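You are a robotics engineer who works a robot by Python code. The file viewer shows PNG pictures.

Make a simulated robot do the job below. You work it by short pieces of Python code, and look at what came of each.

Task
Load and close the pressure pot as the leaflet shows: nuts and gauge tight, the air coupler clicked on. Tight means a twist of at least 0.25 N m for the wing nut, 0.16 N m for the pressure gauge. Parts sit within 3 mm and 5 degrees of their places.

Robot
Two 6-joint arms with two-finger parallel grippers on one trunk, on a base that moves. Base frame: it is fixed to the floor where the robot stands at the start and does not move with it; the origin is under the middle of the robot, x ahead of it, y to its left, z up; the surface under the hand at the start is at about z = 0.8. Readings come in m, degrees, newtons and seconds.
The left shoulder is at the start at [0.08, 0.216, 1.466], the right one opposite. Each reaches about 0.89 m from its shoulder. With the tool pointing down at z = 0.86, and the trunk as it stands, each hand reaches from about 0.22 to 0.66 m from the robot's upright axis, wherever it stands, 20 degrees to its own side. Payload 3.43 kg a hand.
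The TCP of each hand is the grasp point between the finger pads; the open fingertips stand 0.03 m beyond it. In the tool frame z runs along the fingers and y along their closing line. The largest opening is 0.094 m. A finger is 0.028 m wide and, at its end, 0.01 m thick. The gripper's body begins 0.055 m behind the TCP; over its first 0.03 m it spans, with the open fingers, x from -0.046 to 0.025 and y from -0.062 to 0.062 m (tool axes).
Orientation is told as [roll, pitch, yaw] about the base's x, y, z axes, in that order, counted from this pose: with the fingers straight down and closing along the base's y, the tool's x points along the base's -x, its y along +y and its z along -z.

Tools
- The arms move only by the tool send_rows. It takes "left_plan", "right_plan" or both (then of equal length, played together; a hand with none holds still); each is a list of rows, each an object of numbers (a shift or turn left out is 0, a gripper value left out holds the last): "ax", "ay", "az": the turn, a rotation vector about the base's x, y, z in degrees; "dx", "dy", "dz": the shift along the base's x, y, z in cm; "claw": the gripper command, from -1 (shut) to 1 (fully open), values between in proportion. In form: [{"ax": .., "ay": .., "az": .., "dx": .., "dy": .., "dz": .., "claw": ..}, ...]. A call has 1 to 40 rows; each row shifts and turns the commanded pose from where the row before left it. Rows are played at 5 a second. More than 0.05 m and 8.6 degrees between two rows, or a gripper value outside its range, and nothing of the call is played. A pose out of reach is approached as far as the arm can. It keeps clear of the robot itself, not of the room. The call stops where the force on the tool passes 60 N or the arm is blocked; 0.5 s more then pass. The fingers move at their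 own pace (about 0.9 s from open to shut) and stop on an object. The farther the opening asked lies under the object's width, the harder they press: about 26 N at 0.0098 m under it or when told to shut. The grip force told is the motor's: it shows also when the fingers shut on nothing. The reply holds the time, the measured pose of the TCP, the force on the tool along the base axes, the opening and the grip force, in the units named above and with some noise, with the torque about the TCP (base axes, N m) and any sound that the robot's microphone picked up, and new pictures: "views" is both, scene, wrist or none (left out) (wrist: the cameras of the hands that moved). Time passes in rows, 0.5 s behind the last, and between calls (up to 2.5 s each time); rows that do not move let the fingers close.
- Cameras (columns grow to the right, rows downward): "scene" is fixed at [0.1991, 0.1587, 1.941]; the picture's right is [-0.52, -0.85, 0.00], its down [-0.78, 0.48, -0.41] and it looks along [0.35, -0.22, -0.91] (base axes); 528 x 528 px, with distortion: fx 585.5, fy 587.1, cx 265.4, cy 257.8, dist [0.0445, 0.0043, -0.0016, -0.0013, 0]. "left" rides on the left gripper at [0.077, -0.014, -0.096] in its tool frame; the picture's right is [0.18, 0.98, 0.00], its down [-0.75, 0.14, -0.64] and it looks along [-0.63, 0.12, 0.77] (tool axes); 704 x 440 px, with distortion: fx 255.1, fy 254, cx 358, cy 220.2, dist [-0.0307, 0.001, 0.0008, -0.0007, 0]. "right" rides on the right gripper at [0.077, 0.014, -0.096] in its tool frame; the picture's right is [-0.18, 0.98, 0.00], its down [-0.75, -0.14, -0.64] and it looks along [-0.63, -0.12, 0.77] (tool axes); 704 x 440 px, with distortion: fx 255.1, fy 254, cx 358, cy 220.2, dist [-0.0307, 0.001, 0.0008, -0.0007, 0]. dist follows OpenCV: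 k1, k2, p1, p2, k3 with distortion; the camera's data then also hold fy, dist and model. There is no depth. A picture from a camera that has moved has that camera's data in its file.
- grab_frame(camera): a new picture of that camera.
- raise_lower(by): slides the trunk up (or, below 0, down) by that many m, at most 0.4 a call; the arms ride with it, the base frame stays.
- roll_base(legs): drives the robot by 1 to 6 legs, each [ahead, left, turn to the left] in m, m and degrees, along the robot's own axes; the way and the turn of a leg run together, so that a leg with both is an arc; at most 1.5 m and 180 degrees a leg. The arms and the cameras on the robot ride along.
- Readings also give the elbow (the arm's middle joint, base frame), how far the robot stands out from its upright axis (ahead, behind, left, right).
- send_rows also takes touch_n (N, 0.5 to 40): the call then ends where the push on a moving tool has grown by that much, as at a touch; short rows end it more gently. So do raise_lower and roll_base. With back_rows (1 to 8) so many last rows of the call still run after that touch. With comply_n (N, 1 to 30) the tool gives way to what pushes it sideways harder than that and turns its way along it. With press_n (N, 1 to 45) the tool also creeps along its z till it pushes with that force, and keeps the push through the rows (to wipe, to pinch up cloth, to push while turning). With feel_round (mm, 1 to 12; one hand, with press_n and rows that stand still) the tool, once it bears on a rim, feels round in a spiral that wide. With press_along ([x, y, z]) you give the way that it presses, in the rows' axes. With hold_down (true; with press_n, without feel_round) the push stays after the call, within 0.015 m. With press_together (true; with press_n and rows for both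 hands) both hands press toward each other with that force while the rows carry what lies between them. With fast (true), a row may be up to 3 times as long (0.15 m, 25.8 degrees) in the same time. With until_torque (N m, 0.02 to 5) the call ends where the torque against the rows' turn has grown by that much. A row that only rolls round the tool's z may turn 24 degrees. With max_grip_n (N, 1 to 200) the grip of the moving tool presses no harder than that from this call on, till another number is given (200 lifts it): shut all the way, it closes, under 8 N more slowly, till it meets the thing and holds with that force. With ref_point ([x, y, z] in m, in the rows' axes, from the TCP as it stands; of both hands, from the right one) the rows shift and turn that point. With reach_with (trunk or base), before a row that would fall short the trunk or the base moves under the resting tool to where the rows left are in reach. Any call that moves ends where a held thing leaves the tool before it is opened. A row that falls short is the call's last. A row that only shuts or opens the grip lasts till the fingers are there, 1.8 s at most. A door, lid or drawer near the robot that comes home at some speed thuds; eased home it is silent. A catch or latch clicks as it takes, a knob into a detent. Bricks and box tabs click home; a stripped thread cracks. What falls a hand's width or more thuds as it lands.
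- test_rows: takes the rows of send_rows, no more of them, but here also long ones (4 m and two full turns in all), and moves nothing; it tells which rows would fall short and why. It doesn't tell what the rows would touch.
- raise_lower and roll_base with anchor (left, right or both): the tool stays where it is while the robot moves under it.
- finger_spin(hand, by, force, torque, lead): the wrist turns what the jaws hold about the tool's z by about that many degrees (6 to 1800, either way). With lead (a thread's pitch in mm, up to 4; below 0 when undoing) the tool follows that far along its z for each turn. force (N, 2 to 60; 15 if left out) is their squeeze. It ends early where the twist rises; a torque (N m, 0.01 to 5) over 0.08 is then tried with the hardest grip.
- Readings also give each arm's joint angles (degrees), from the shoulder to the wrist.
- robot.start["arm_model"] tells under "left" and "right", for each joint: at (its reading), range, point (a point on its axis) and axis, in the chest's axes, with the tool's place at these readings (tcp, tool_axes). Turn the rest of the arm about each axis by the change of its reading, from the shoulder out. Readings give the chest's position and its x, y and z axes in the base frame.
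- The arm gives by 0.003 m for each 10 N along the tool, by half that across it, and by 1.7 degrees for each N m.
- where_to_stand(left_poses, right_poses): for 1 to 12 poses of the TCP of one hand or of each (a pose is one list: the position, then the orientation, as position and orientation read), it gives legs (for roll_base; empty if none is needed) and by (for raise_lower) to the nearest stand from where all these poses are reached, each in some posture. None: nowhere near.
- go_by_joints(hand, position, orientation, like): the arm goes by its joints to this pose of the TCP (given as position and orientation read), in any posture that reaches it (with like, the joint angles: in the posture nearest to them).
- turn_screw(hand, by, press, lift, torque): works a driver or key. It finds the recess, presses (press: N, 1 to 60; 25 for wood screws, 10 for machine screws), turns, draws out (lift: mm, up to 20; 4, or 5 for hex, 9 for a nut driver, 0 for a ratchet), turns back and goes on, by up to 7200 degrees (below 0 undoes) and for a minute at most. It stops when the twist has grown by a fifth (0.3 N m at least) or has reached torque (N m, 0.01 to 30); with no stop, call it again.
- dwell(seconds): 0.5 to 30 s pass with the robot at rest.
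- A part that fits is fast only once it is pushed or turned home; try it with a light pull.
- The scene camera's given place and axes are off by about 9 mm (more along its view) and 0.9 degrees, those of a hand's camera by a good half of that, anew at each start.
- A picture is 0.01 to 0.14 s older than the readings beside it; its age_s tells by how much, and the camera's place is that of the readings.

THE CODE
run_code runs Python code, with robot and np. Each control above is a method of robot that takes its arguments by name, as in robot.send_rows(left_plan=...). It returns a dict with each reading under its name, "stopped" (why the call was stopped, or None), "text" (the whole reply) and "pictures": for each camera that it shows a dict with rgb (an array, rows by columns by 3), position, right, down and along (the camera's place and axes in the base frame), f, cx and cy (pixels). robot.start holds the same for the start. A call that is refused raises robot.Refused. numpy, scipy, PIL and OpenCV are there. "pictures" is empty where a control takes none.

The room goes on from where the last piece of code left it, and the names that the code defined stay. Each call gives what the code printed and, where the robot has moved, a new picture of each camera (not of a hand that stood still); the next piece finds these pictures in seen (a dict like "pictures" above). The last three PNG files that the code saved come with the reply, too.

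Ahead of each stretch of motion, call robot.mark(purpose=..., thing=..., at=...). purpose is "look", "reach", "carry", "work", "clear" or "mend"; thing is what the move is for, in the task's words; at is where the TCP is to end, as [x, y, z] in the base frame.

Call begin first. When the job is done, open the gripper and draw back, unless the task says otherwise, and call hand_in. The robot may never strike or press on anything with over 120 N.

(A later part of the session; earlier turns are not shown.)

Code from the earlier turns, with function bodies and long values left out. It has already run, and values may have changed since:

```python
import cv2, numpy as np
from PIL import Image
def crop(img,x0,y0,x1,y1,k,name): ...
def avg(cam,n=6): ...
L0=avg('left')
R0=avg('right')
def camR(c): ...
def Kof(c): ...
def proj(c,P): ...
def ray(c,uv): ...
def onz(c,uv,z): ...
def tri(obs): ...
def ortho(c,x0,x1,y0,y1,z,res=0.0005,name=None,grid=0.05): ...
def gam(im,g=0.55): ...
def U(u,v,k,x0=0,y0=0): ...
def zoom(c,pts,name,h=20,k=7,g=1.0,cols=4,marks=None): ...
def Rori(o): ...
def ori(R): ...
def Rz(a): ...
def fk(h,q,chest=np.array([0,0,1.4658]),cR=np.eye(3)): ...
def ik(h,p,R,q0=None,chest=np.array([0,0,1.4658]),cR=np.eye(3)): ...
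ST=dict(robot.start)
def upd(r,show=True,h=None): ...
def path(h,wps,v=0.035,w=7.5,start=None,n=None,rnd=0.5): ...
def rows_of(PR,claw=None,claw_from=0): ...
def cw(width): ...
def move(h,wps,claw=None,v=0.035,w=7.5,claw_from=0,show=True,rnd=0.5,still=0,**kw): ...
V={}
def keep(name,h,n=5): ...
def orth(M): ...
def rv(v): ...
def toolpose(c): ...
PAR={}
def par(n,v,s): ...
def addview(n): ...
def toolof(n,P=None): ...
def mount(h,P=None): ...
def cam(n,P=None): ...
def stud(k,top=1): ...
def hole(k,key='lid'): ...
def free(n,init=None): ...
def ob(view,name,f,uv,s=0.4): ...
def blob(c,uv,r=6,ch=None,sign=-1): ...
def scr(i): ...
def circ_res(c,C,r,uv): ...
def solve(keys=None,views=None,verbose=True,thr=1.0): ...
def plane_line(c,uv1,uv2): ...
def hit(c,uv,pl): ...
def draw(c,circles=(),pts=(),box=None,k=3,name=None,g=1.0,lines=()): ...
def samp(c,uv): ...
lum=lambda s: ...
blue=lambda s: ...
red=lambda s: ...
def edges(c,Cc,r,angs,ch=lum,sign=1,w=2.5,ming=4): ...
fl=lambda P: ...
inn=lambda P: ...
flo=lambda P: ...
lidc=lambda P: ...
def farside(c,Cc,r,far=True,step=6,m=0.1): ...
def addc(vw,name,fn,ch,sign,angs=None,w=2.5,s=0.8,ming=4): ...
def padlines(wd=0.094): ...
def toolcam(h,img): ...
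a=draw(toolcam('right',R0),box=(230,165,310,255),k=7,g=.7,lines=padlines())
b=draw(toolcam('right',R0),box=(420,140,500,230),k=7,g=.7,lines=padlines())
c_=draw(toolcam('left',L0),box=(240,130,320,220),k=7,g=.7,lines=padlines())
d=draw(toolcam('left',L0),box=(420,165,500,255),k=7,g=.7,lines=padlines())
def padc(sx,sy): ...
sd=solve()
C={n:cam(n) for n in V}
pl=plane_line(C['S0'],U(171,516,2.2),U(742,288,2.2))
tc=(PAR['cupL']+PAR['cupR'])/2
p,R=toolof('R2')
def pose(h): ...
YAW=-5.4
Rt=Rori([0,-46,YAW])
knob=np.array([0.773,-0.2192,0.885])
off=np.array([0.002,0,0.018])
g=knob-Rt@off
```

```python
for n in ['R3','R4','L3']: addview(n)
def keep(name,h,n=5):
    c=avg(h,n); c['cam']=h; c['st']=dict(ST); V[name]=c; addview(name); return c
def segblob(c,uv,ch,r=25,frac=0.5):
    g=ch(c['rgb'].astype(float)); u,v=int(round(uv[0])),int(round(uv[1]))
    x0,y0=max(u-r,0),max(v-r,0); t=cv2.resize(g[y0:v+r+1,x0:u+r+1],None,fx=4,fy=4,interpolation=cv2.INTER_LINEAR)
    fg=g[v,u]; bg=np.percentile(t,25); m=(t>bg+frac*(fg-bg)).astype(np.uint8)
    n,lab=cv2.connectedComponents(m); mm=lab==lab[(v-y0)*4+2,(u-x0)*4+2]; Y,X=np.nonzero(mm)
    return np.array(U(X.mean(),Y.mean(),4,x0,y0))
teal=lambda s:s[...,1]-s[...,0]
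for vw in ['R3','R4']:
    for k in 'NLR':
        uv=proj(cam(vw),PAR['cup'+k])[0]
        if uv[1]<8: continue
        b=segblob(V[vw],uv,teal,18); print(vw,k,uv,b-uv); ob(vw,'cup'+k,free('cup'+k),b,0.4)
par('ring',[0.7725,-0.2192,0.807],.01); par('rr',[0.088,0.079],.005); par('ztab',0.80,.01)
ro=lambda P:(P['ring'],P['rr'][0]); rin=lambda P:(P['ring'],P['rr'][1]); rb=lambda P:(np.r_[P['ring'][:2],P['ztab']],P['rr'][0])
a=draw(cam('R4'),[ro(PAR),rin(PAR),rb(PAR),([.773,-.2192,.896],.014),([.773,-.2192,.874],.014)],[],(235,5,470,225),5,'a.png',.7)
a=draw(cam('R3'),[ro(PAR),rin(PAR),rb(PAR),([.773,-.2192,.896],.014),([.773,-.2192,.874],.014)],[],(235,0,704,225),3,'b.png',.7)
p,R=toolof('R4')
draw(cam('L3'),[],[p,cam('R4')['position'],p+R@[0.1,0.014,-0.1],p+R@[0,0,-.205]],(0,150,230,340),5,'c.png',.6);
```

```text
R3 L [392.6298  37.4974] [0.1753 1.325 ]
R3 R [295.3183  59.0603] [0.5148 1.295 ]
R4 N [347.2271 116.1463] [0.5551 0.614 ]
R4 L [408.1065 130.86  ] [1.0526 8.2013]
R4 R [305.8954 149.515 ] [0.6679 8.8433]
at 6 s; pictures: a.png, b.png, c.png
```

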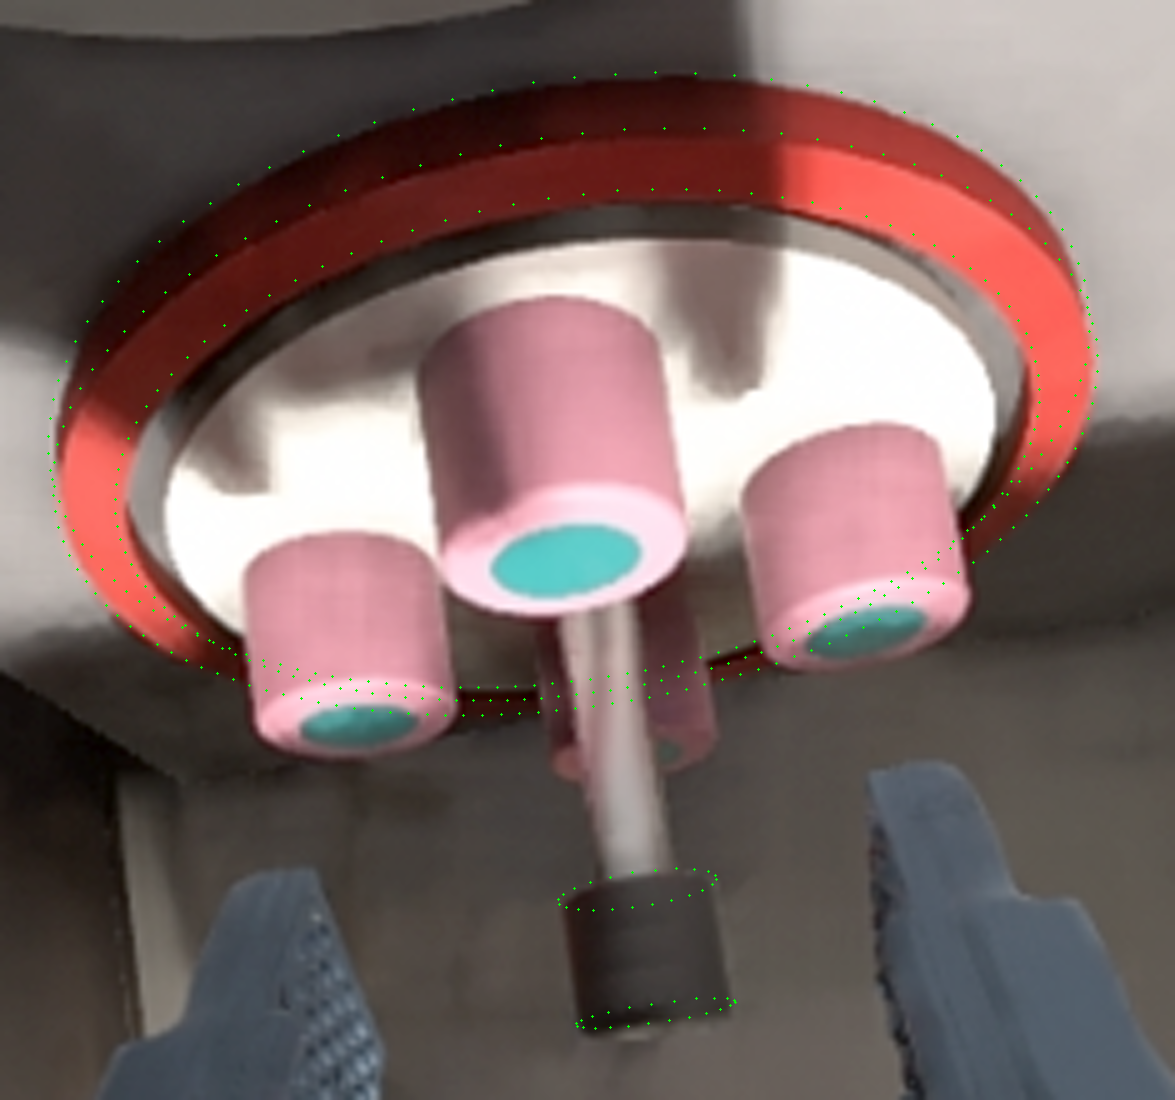

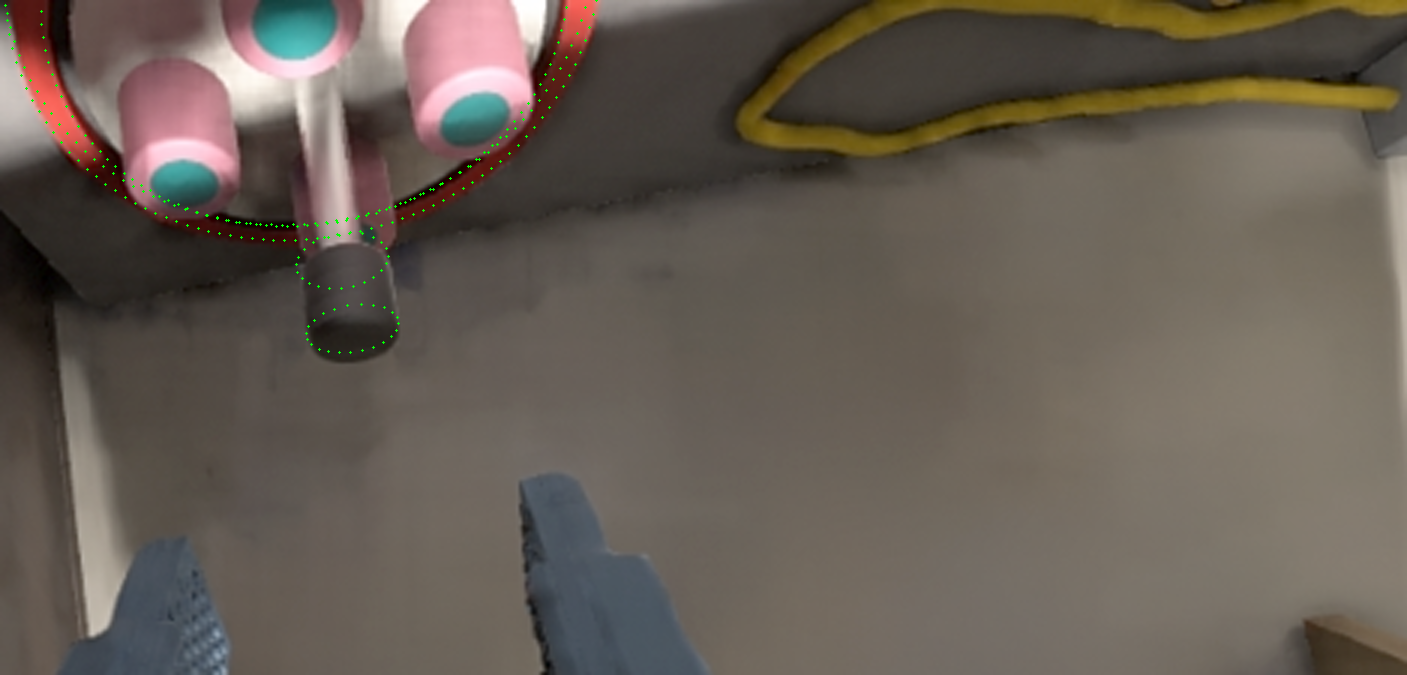

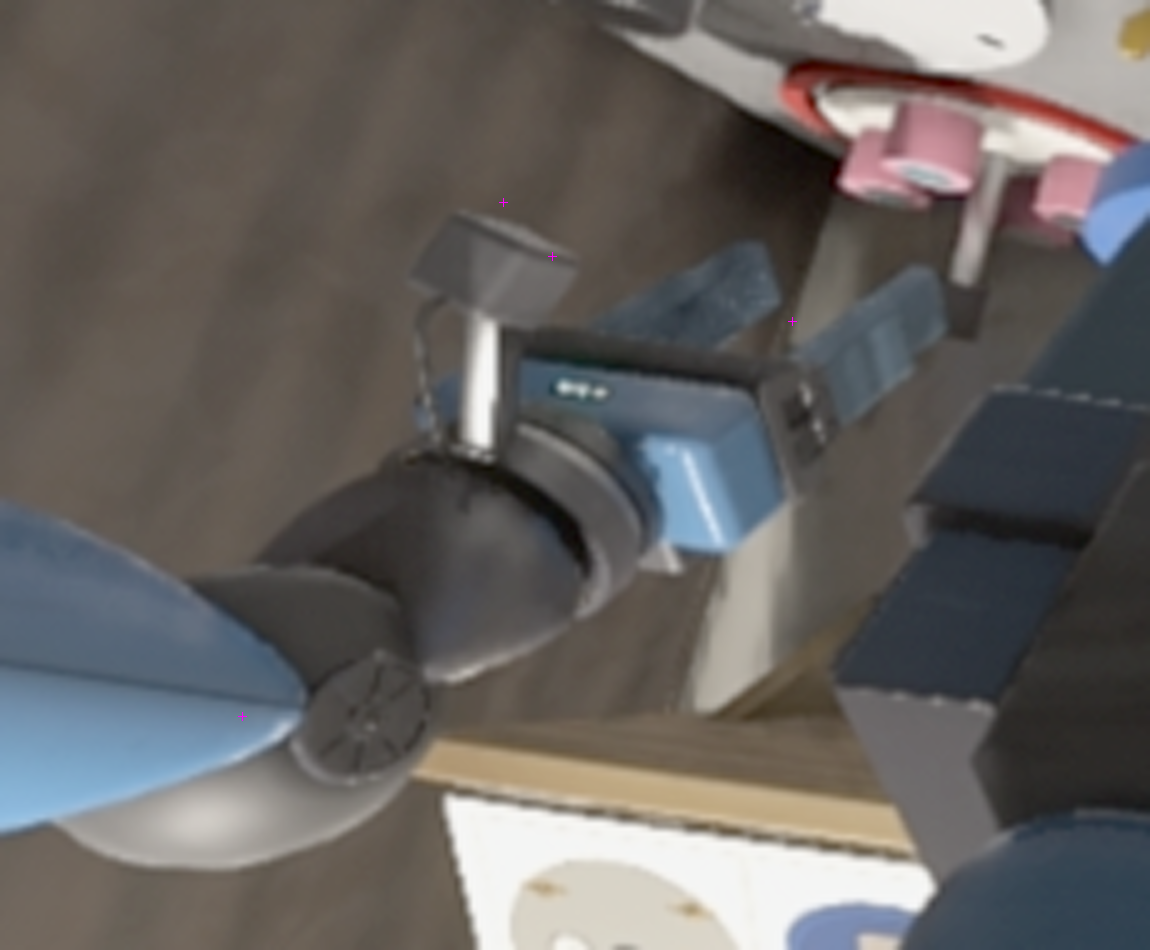

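```python
ob('R4','cupL',free('cupL'),U(866,631,5,235,5));ob('R4','cupR',free('cupR'),U(358,725,5,235,5));ob('R3','cupN',free('cupN'),U(294,22,3,235,0),0.6)
PAR['rr'][:]=[0.0875,0.0775];PAR['ring'][:]=[0.773,-0.219,0.808]
for it in range(2):
    addc('R4','ro',ro,red,-1,np.r_[60:100:6,-110:-70:6],w=2.5); addc('R4','ro2',ro,red,-1,np.r_[115:240:8],w=2.5)
    addc('R4','rin',rin,red,1,np.r_[105:250:8],w=2.5); addc('R4','rb',rb,red,-1,np.r_[120:240:8],w=2.5,ming=3)
    addc('R3','ro',ro,red,-1,np.r_[15:40:6,65:90:6,-110:-55:6],w=2.5)
    addc('S0','rin',rin,red,1,np.r_[80:240:10],w=1.5); addc('S0','ro',ro,red,-1,np.r_[230:280:10],w=1.5)
    addc('R2','rin',rin,red,1,np.r_[105:250:10],w=1.5); addc('R2','rb',rb,red,-1,np.r_[120:240:10],w=1.5)
    sd=solve(verbose=it==1)
for k in ['m_right','pot','lid','ring','rr','ztab','v_R3','v_R4']: print(k,PAR[k],sd[k])
tc=(PAR['cupL']+PAR['cupR'])/2; print(tc)
knob=np.array([tc[0],tc[1],0.8865]); g=knob-Rt@off
robot.mark(purpose='reach',thing='mould tray',at=g.tolist())
move('right',[(g,Rt)],v=0.025)
keep('R5','right'); print(g,toolof('R5')[0])
draw(cam('R5'),[([*tc[:2],.8975],.0135),([*tc[:2],.8755],.0135)],[],(200,0,520,330),3,'a.png',.7);
```

```text
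res ('L1', 'studFL') [-0.84 -0.62]
  res ('L2', 'studNL') [0.08 1.12]
  cir ('R1', 'flange') 5 0.21 0.55
cost 58.877615012163865 883
m_right [ 0.0022  0.0006  0.0026 -0.0086 -0.006  -0.0038] [0.0004 0.0002 0.0006 0.0011 0.0015 0.0012]
pot [ 0.5203  0.1366  0.9191 -0.0954] [0.0006 0.0003 0.0006 0.0022]
lid [ 0.5554 -0.1887  0.8087 -0.0934] [0.0007 0.0004 0.0006 0.0012]
ring [ 0.7744 -0.2194  0.8064] [0.0012 0.0005 0.0008]
rr [0.0882 0.0785] [0.0004 0.0003]
ztab [0.799] [0.0008]
v_R3 [-0.0003 -0.0001 -0.0006  0.      0.001  -0.0001] [0.0005 0.0004 0.0005 0.0015 0.0016 0.0017]
v_R4 [-0.0003 -0.      0.0002  0.0003  0.0001  0.0001] [0.0005 0.0004 0.0004 0.0014 0.0016 0.0017]
[ 0.7733 -0.2193  0.8352]
t: 7.9
right_position: [0.7597, -0.2191, 0.8999]
right_orientation: [0.0, -46.5, -5.8]
right_ft_force: [1.1, -0.1, 0.6]
right_wrist_torque: [0.0, -0.01, -0.05]
right_grip_width: 0.0596
right_finger_force: 0.0
right_joint angles: [-1.3, 30.4, 0.0, 59.1, -7.4, -43.5, 10.3]
right joints allow a turn about the tool's z of: [160.0, -180.0]
robot x, y, heading: [-0.0011, 0.003, -0.1]
chest position: [0.0009, -0.0, 1.3751]
[ 0.7618 -0.2182  0.9004] [ 0.7603 -0.2193  0.9005]
at 8 s; pictures: scene, right, a.png
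```

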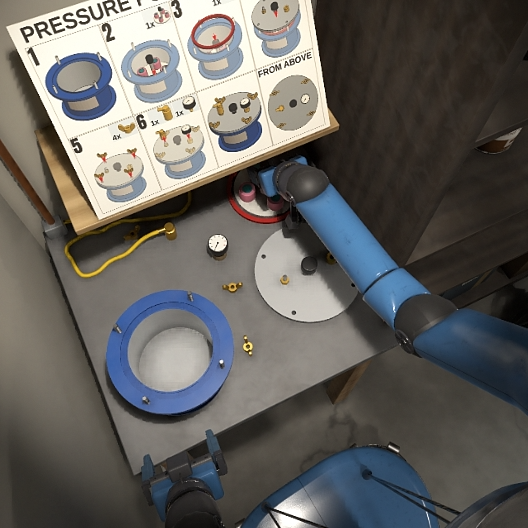

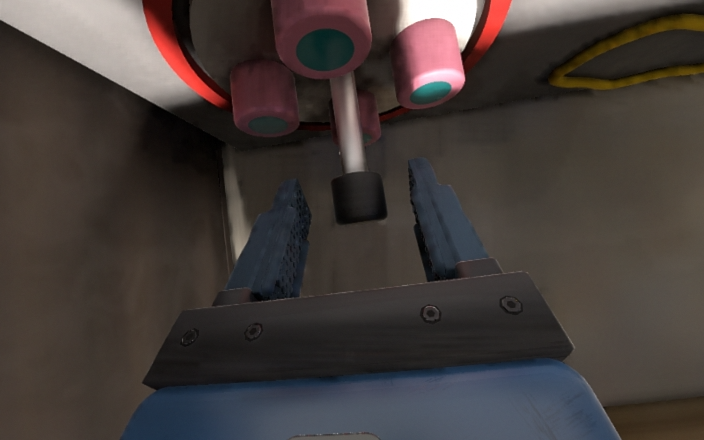

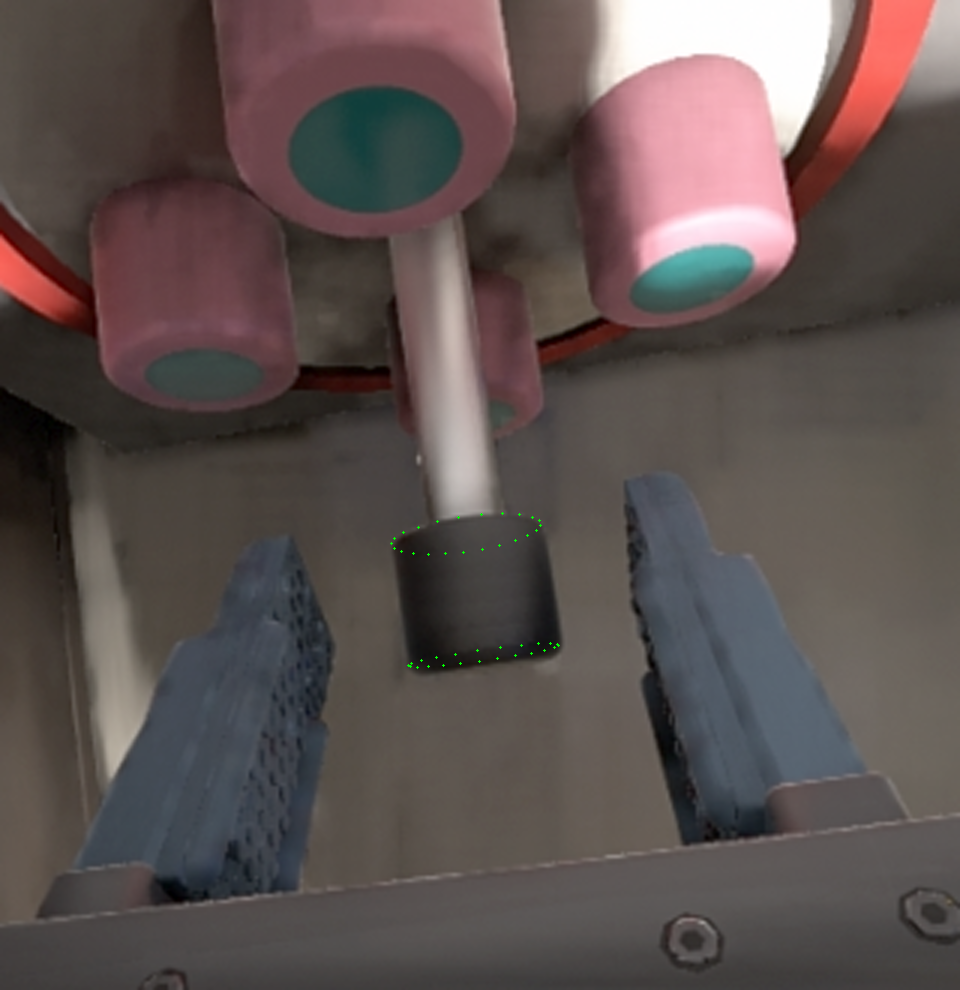

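```python
upd(robot.send_rows(right_plan=[{'dx':0.15,'claw':-1},{'claw':-1},{'claw':-1},{'claw':-1}]),h='right')
keep('R6','right')
p,R=pose('right')
robot.mark(purpose='carry',thing='mould tray',at=[0.519,0.125,0.91])
move('right',[(p+[0,0,0.016],None),(p+[-0.02,0.002,0.03],None),(p+[-0.07,0.007,0.07],None)],v=0.015,rnd=0.25)
keep('R7','right')
Image.fromarray(np.vstack([gam(V['R6']['rgb'],.7)[:300],gam(V['R7']['rgb'],.7)[:300]])).resize((1408,1200)).save('a.png')
```

```text
t: 8.8
right_position: [0.7634, -0.219, 0.899]
right_orientation: [0.1, -46.2, -5.6]
right_ft_force: [0.9, 0.9, 0.9]
right_mean force: [-0.02, 0.3, 0.57]
right_wrist_torque: [0.0, -0.01, -0.02]
right_grip_width: 0.027
right_finger_force: 25.8
right_joint angles: [-1.3, 30.8, 0.0, 58.2, -7.4, -43.2, 10.2]
right joints allow a turn about the tool's z of: [160.0, -180.0]
robot x, y, heading: [-0.0011, 0.003, -0.1]
chest position: [0.0011, -0.0, 1.3751]
t: 10.2
right_position: [0.7262, -0.2147, 0.9431]
right_orientation: [0.1, -46.2, -5.6]
right_ft_force: [0.2, -1.1, -0.1]
right_wrist_torque: [-0.01, 0.01, -0.01]
right_grip_width: 0.0
right_finger_force: 20.6
right_joint angles: [-1.8, 23.9, 0.0, 77.3, -6.6, -55.3, 8.9]
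right joints allow a turn about the tool's z of: [160.0, -180.0]
robot x, y, heading: [-0.0011, 0.003, -0.1]
chest position: [0.0007, 0.0001, 1.3751]
stopped in row 6 (right hand): the held thing left the tool; the commanded pose is now the measured one
STOPPED stopped in row 6 (right hand): the held thing left the tool; the commanded pose is now the measured one
at 10 s; pictures: scene, right, a.png
```

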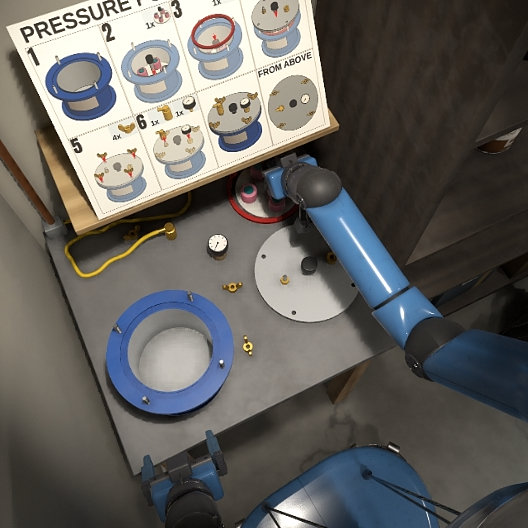

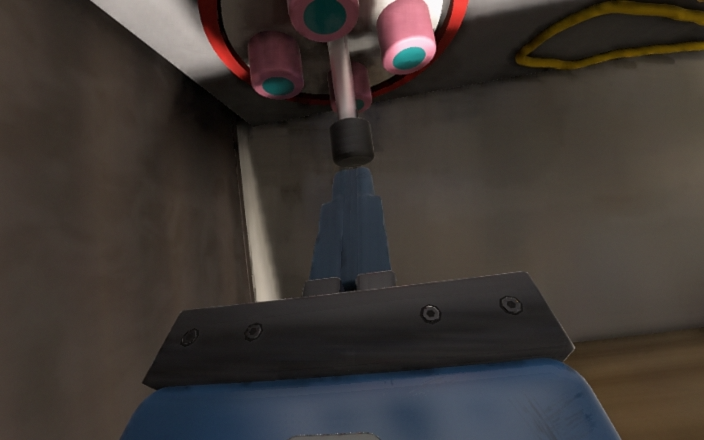

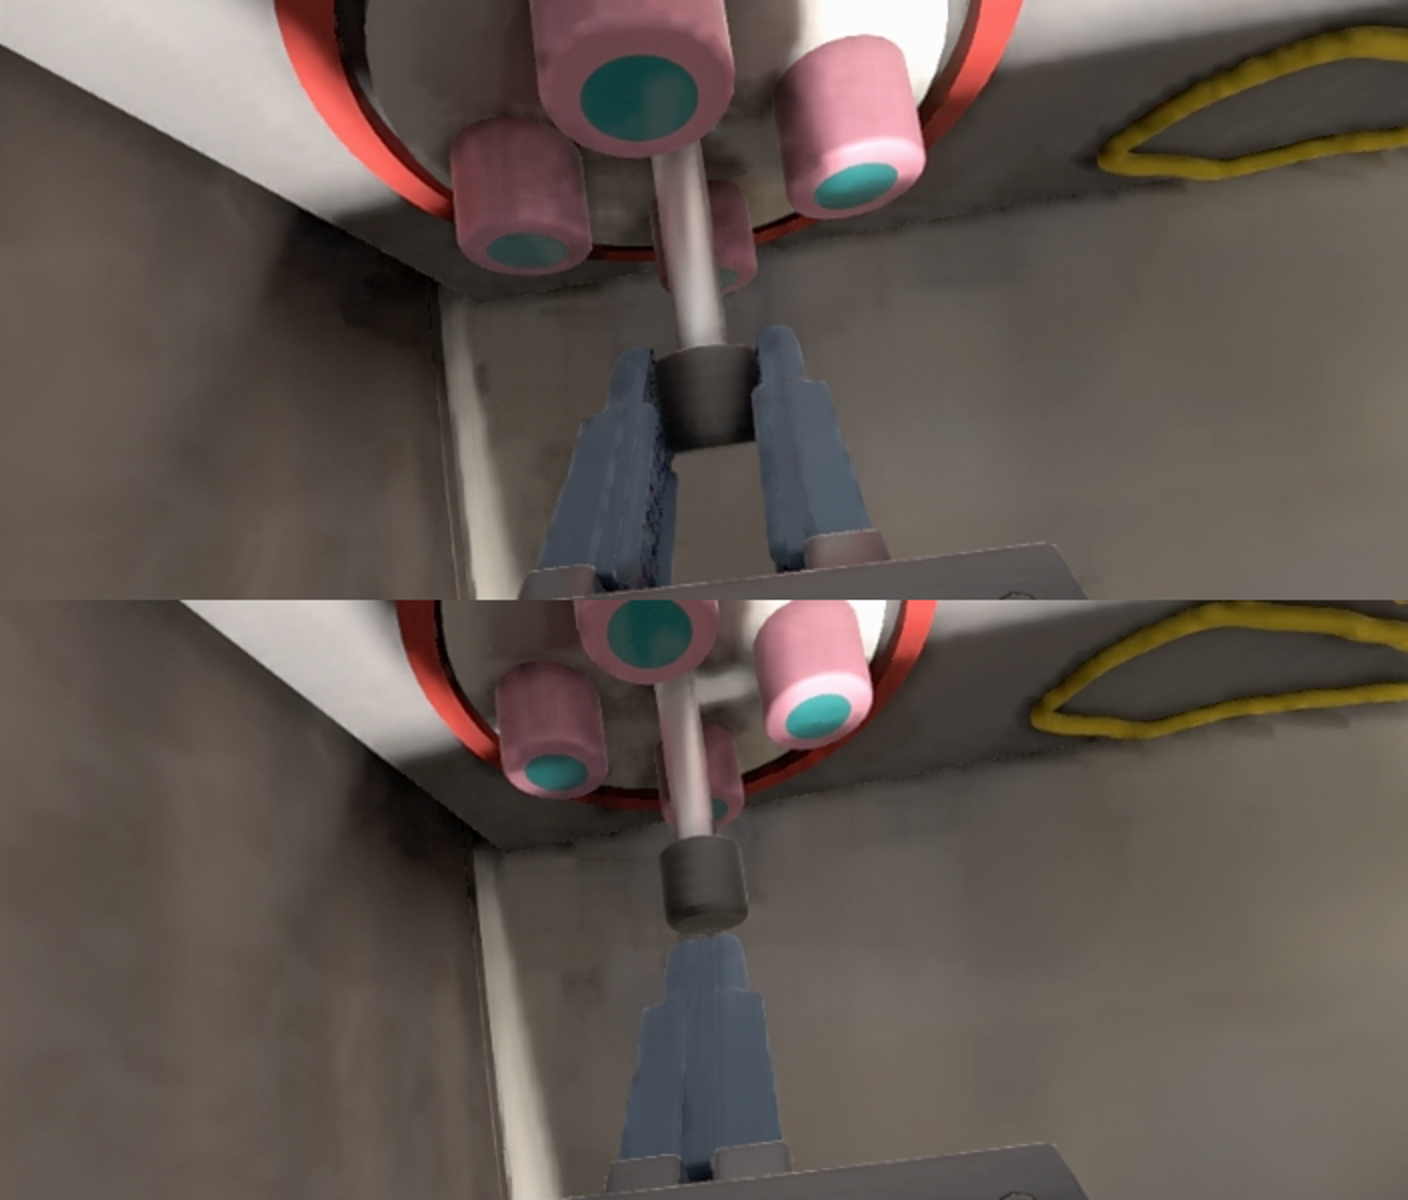

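```python
keep('S4','scene');keep('L4','left')
c=cam('R7')
for k,uv in [('N',U(649,630-600,2)),('L',U(818,716-600,2)),('R',U(555,772-600,2))]: print(k,onz(c,uv,0.835)[0]-PAR['cup'+k])
c=cam('R6')
for k,uv in [('N',U(639,98,2)),('L',U(855,186,2)),('R',U(526,250,2))]: print(k,onz(c,uv,0.835)[0]-PAR['cup'+k])
c=cam('R5')
for k,uv in [('N',U(375,149,3,200,0)),('L',U(691,278,3,200,0)),('R',U(204,374,3,200,0))]: print(k,onz(c,uv,0.835)[0]-PAR['cup'+k])
p,R=toolof('R6'); print('knob in tool',R.T@(knob-p))
draw(cam('R7'),[ro(PAR),rin(PAR),([*tc[:2],.8975],.0135),([*tc[:2],.8755],.0135),([*tc[:2],.805],.072)],[],(180,0,500,220),4,'a.png',.6)
a=gam(V['L3']['rgb'],.7)[155:260,100:240];b=gam(V['L4']['rgb'],.7)[155:260,100:240]
crop(np.hstack([a,b]),0,0,280,105,5,'b.png')
a=gam(V['S2']['rgb'],.7)[150:240,220:320];b=gam(V['S4']['rgb'],.7)[150:240,220:320]
crop(np.hstack([a,b]),0,0,200,90,7,'c.png')
```

```text
N [-0.0045 -0.0005 -0.0001]
L [-0.0034 -0.0007 -0.0002]
R [-0.0035 -0.0013 -0.0002]
N [-0.     -0.0004 -0.0001]
L [ 0.0007 -0.0006 -0.0002]
R [ 0.0002 -0.0007 -0.0002]
N [ 0.0005  0.0003 -0.0001]
L [ 0.0017  0.0003 -0.0002]
R [ 0.0014 -0.0003 -0.0002]
knob in tool [0.0016 0.0003 0.0166]
at 10 s; pictures: a.png, b.png, c.png
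```

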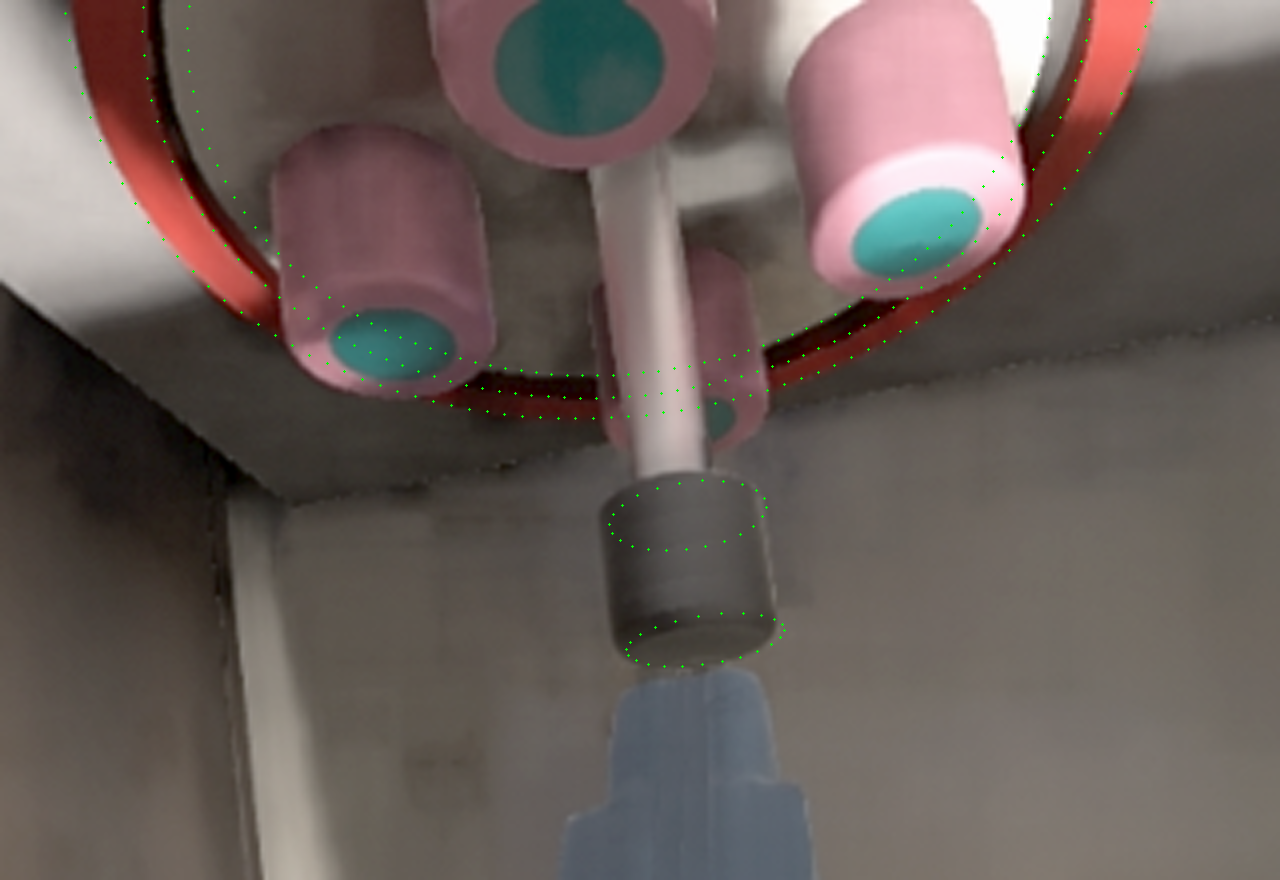

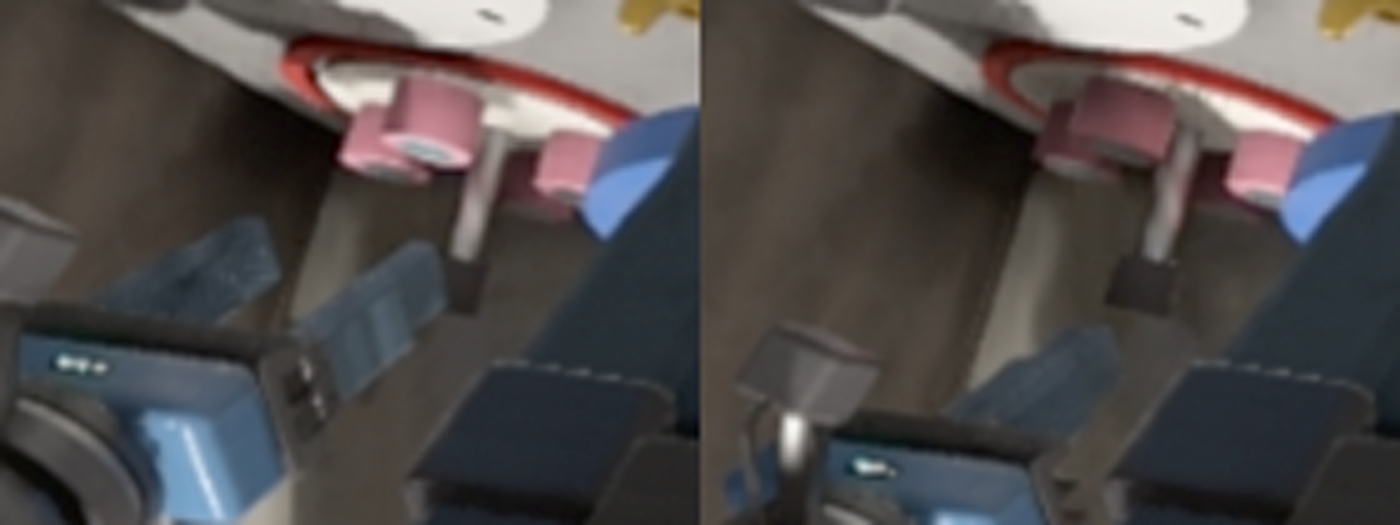

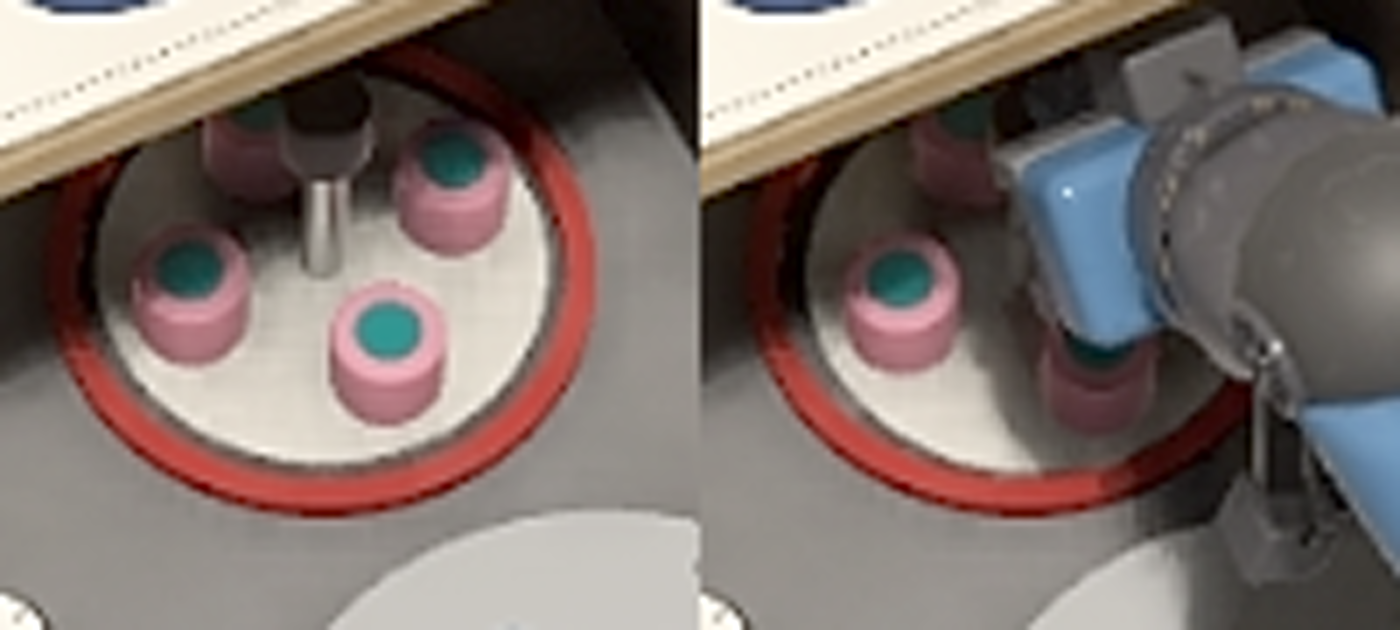

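```python
def grid_on_pad(wd,s):
    y=s*wd/2; L=[([.014,y,z],[-.014,y,z]) for z in (.03,.015,0,-.015,-.03)]
    return L
a=draw(toolcam('right',V['R5']),box=(220,170,330,310),k=7,g=.55,lines=grid_on_pad(.0596,-1))
b=draw(toolcam('right',V['R6']),box=(270,150,430,290),k=7,g=.55)
Image.fromarray(a).save('a.png');Image.fromarray(b).save('b.png')
draw(toolcam('right',V['R0']),box=(170,170,310,320),k=7,g=.55,name='c.png');
```

```text
at 10 s; pictures: a.png, b.png, c.png
```

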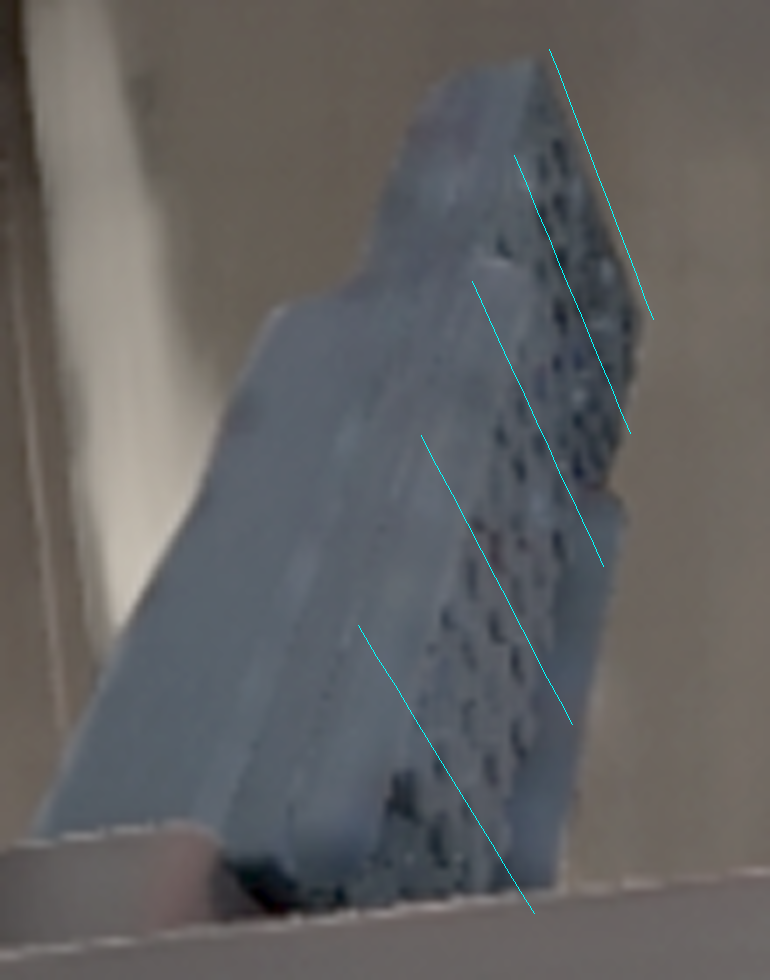

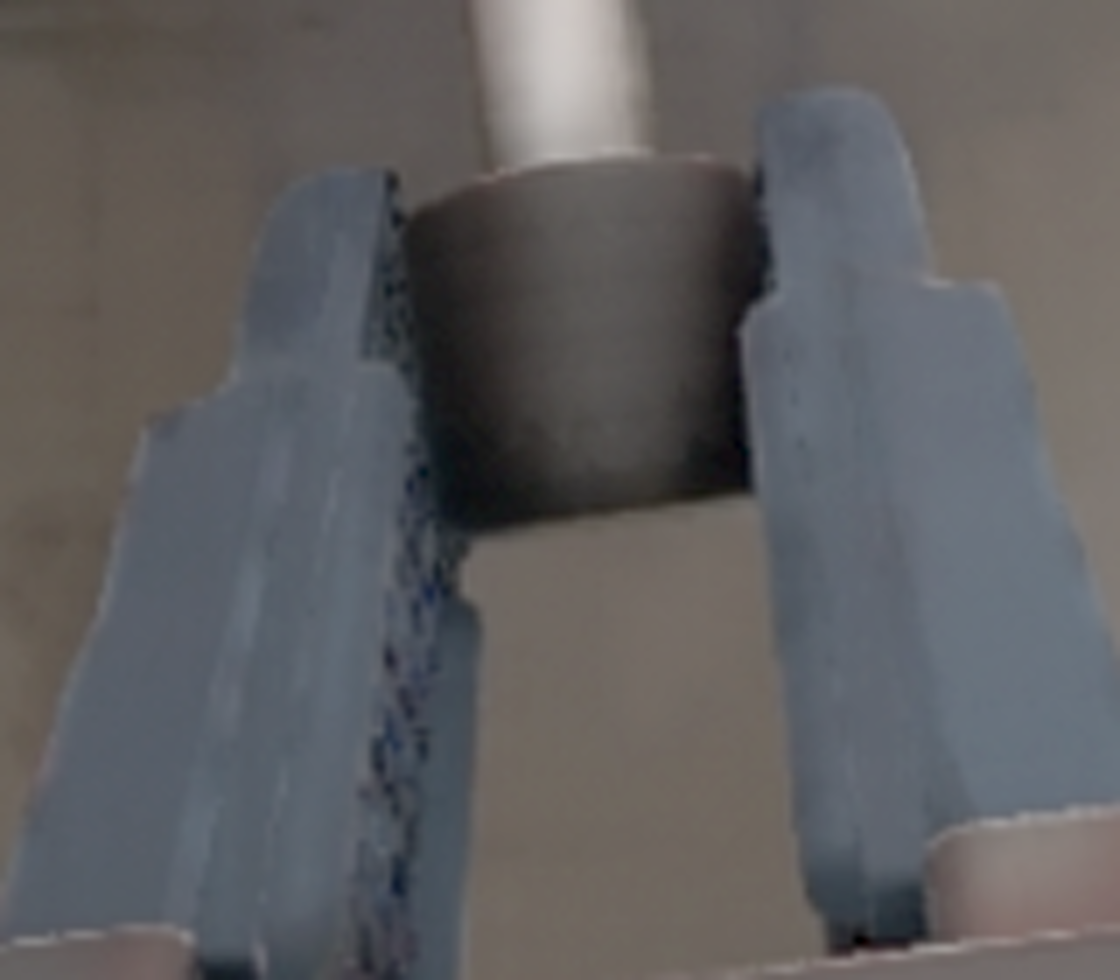

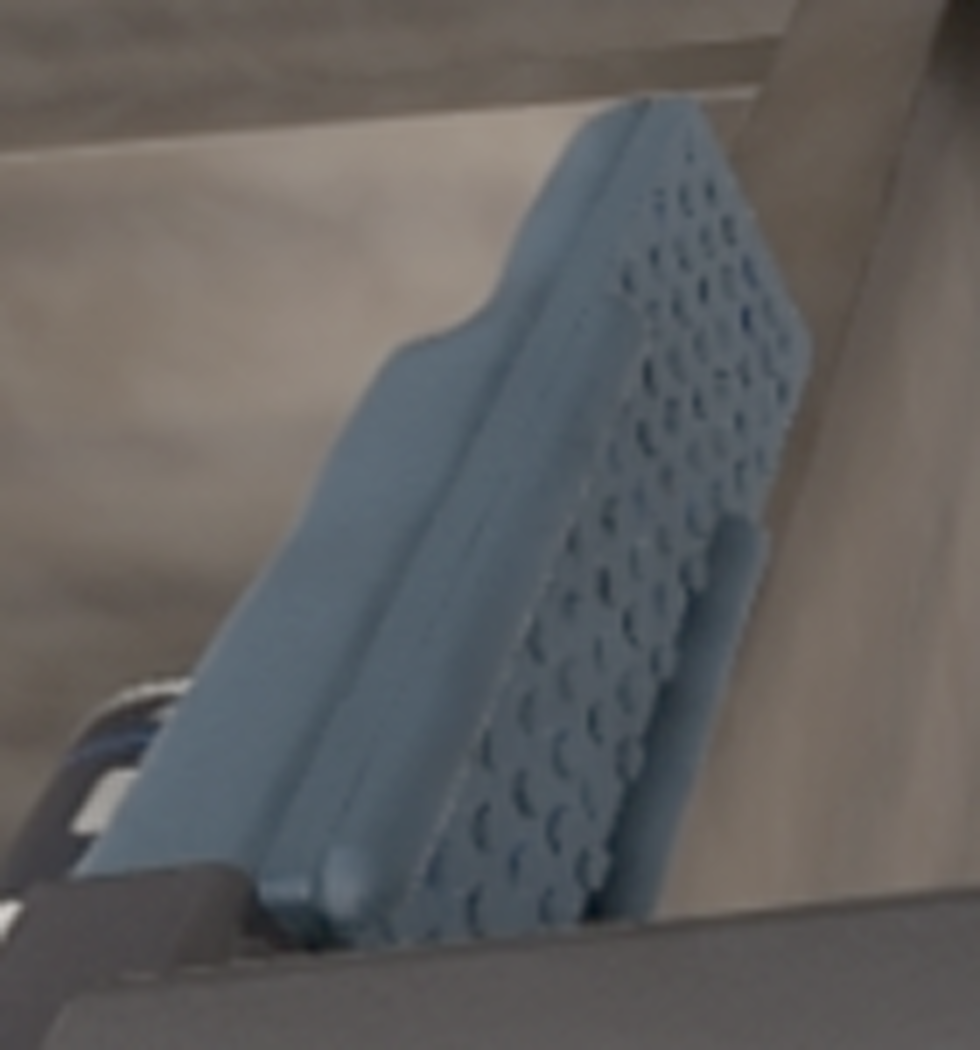

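```python
knob=np.array([0.7697,-0.2201,0.8865]); off=np.array([0.001,0,0.010]); Rt=Rori([0,-44,YAW]); g=knob-Rt@off
robot.mark(purpose='mend',thing='mould tray',at=g.tolist())
p,R=pose('right')
rows=[{'claw':cw(0.06)}]+rows_of(path('right',[(g,Rt)],v=0.015))
upd(robot.send_rows(right_plan=rows),False)
keep('R8','right'); p,R=toolof('R8'); print(R.T@(knob-p))
upd(robot.send_rows(right_plan=[{'claw':-1},{'dx':0},{'dx':0},{'dx':0}]),h='right')
keep('R9','right')
upd(robot.send_rows(right_plan=[{'dz':0.15},{'dz':0.2},{'dz':0.2},{'dx':0},{'dx':0},{'dx':0}]),h='right')
keep('R10','right')
crop(np.hstack([gam(V[n]['rgb'],.7)[:300,190:510] for n in ['R9','R10']]),0,0,640,300,2.3,'a.png')
```

```text
[0.0014 0.0015 0.0088]
t: 14.2
right_position: [0.763, -0.2188, 0.8946]
right_orientation: [-0.3, -44.2, -5.6]
right_ft_force: [0.5, -0.5, 0.4]
right_mean force: [0.18, 0.09, -0.14]
right_wrist_torque: [-0.01, 0.01, 0.0]
right_grip_width: 0.0271
right_finger_force: 26.0
right_joint angles: [-1.1, 32.3, 0.0, 55.9, -6.9, -44.4, 9.7]
right joints allow a turn about the tool's z of: [160.0, -180.0]
robot x, y, heading: [-0.0011, 0.003, -0.1]
chest position: [0.0013, -0.0, 1.3751]
t: 15.5
right_position: [0.7635, -0.2193, 0.8977]
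right_orientation: [-0.2, -44.0, -5.6]
right_ft_force: [-0.1, -0.1, -3.5]
right_mean force: [-0.44, 0.26, -2.81]
right_wrist_torque: [0.02, 0.04, -0.02]
right_grip_width: 0.0271
right_finger_force: 25.7
right_joint angles: [-1.1, 32.1, 0.0, 56.8, -6.8, -45.3, 9.5]
right joints allow a turn about the tool's z of: [160.0, -180.0]
robot x, y, heading: [-0.0011, 0.003, -0.1]
chest position: [0.0012, -0.0014, 1.376]
at 16 s; pictures: scene, right, a.png
```

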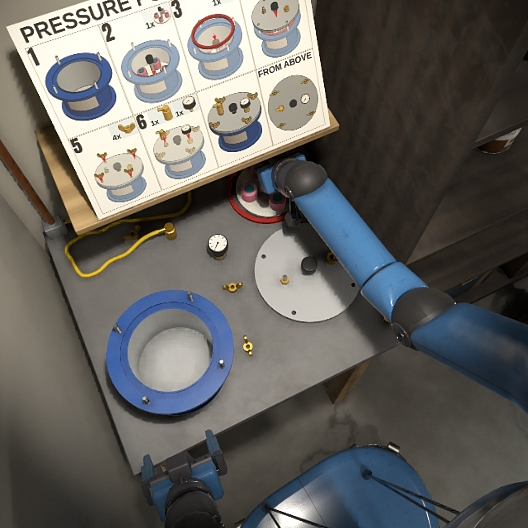

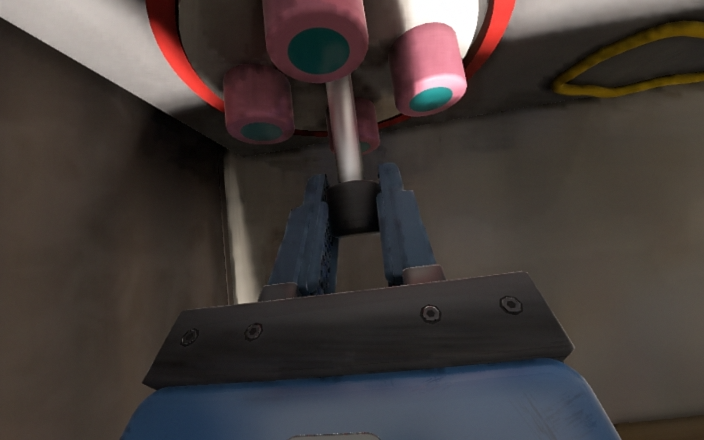

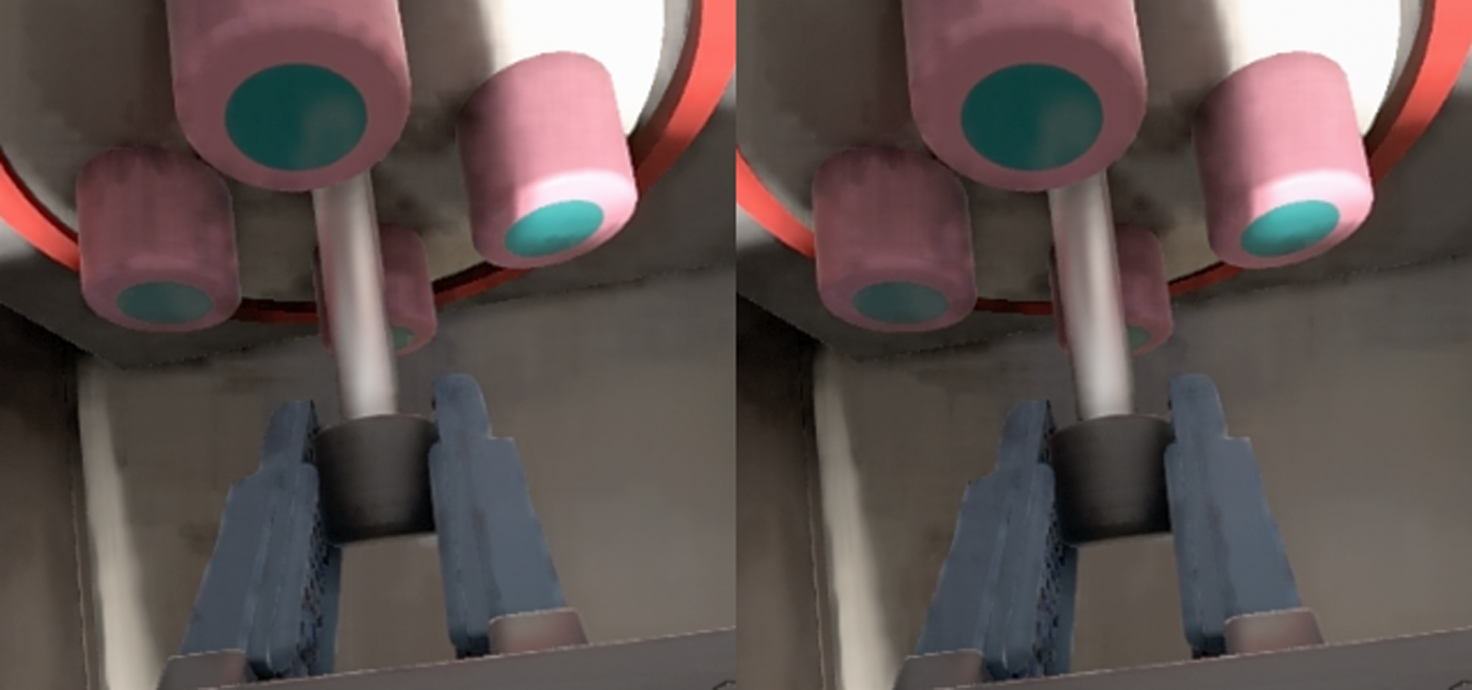

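```python
print(toolof('R9')[0],toolof('R10')[0])
robot.mark(purpose='carry',thing='mould tray',at=[0.519,0.13,0.905])
upd(robot.send_rows(right_plan=[{'dz':0.3},{'dz':0.4},{'dz':0.4,'dx':-0.1},{'dz':0.5,'dx':-0.4},{'dz':0.5,'dx':-0.6,'dy':0.1},{'dz':0.3,'dx':-0.4}]),h='right')
keep('R11','right');keep('L5','left')
crop(np.hstack([gam(V[n]['rgb'],.7)[:300,190:510] for n in ['R10','R11']]),0,0,640,300,2.3,'a.png')
crop(gam(V['L5']['rgb'],.6),0,140,260,340,5,'b.png')
```

```text
[ 0.7637 -0.2199  0.8942] [ 0.7634 -0.2206  0.8975]
t: 17.0
right_position: [0.7482, -0.2178, 0.9238]
right_orientation: [-0.2, -44.0, -5.6]
right_ft_force: [0.1, 0.1, -2.0]
right_wrist_torque: [-0.01, 0.02, 0.0]
right_grip_width: 0.0271
right_finger_force: 25.8
right_joint angles: [-1.3, 28.7, 0.0, 67.2, -6.3, -52.2, 8.9]
right joints allow a turn about the tool's z of: [160.0, -180.0]
robot x, y, heading: [-0.0011, 0.003, -0.1]
chest position: [0.0007, -0.0013, 1.376]
at 17 s; pictures: scene, right, a.png, b.png
```

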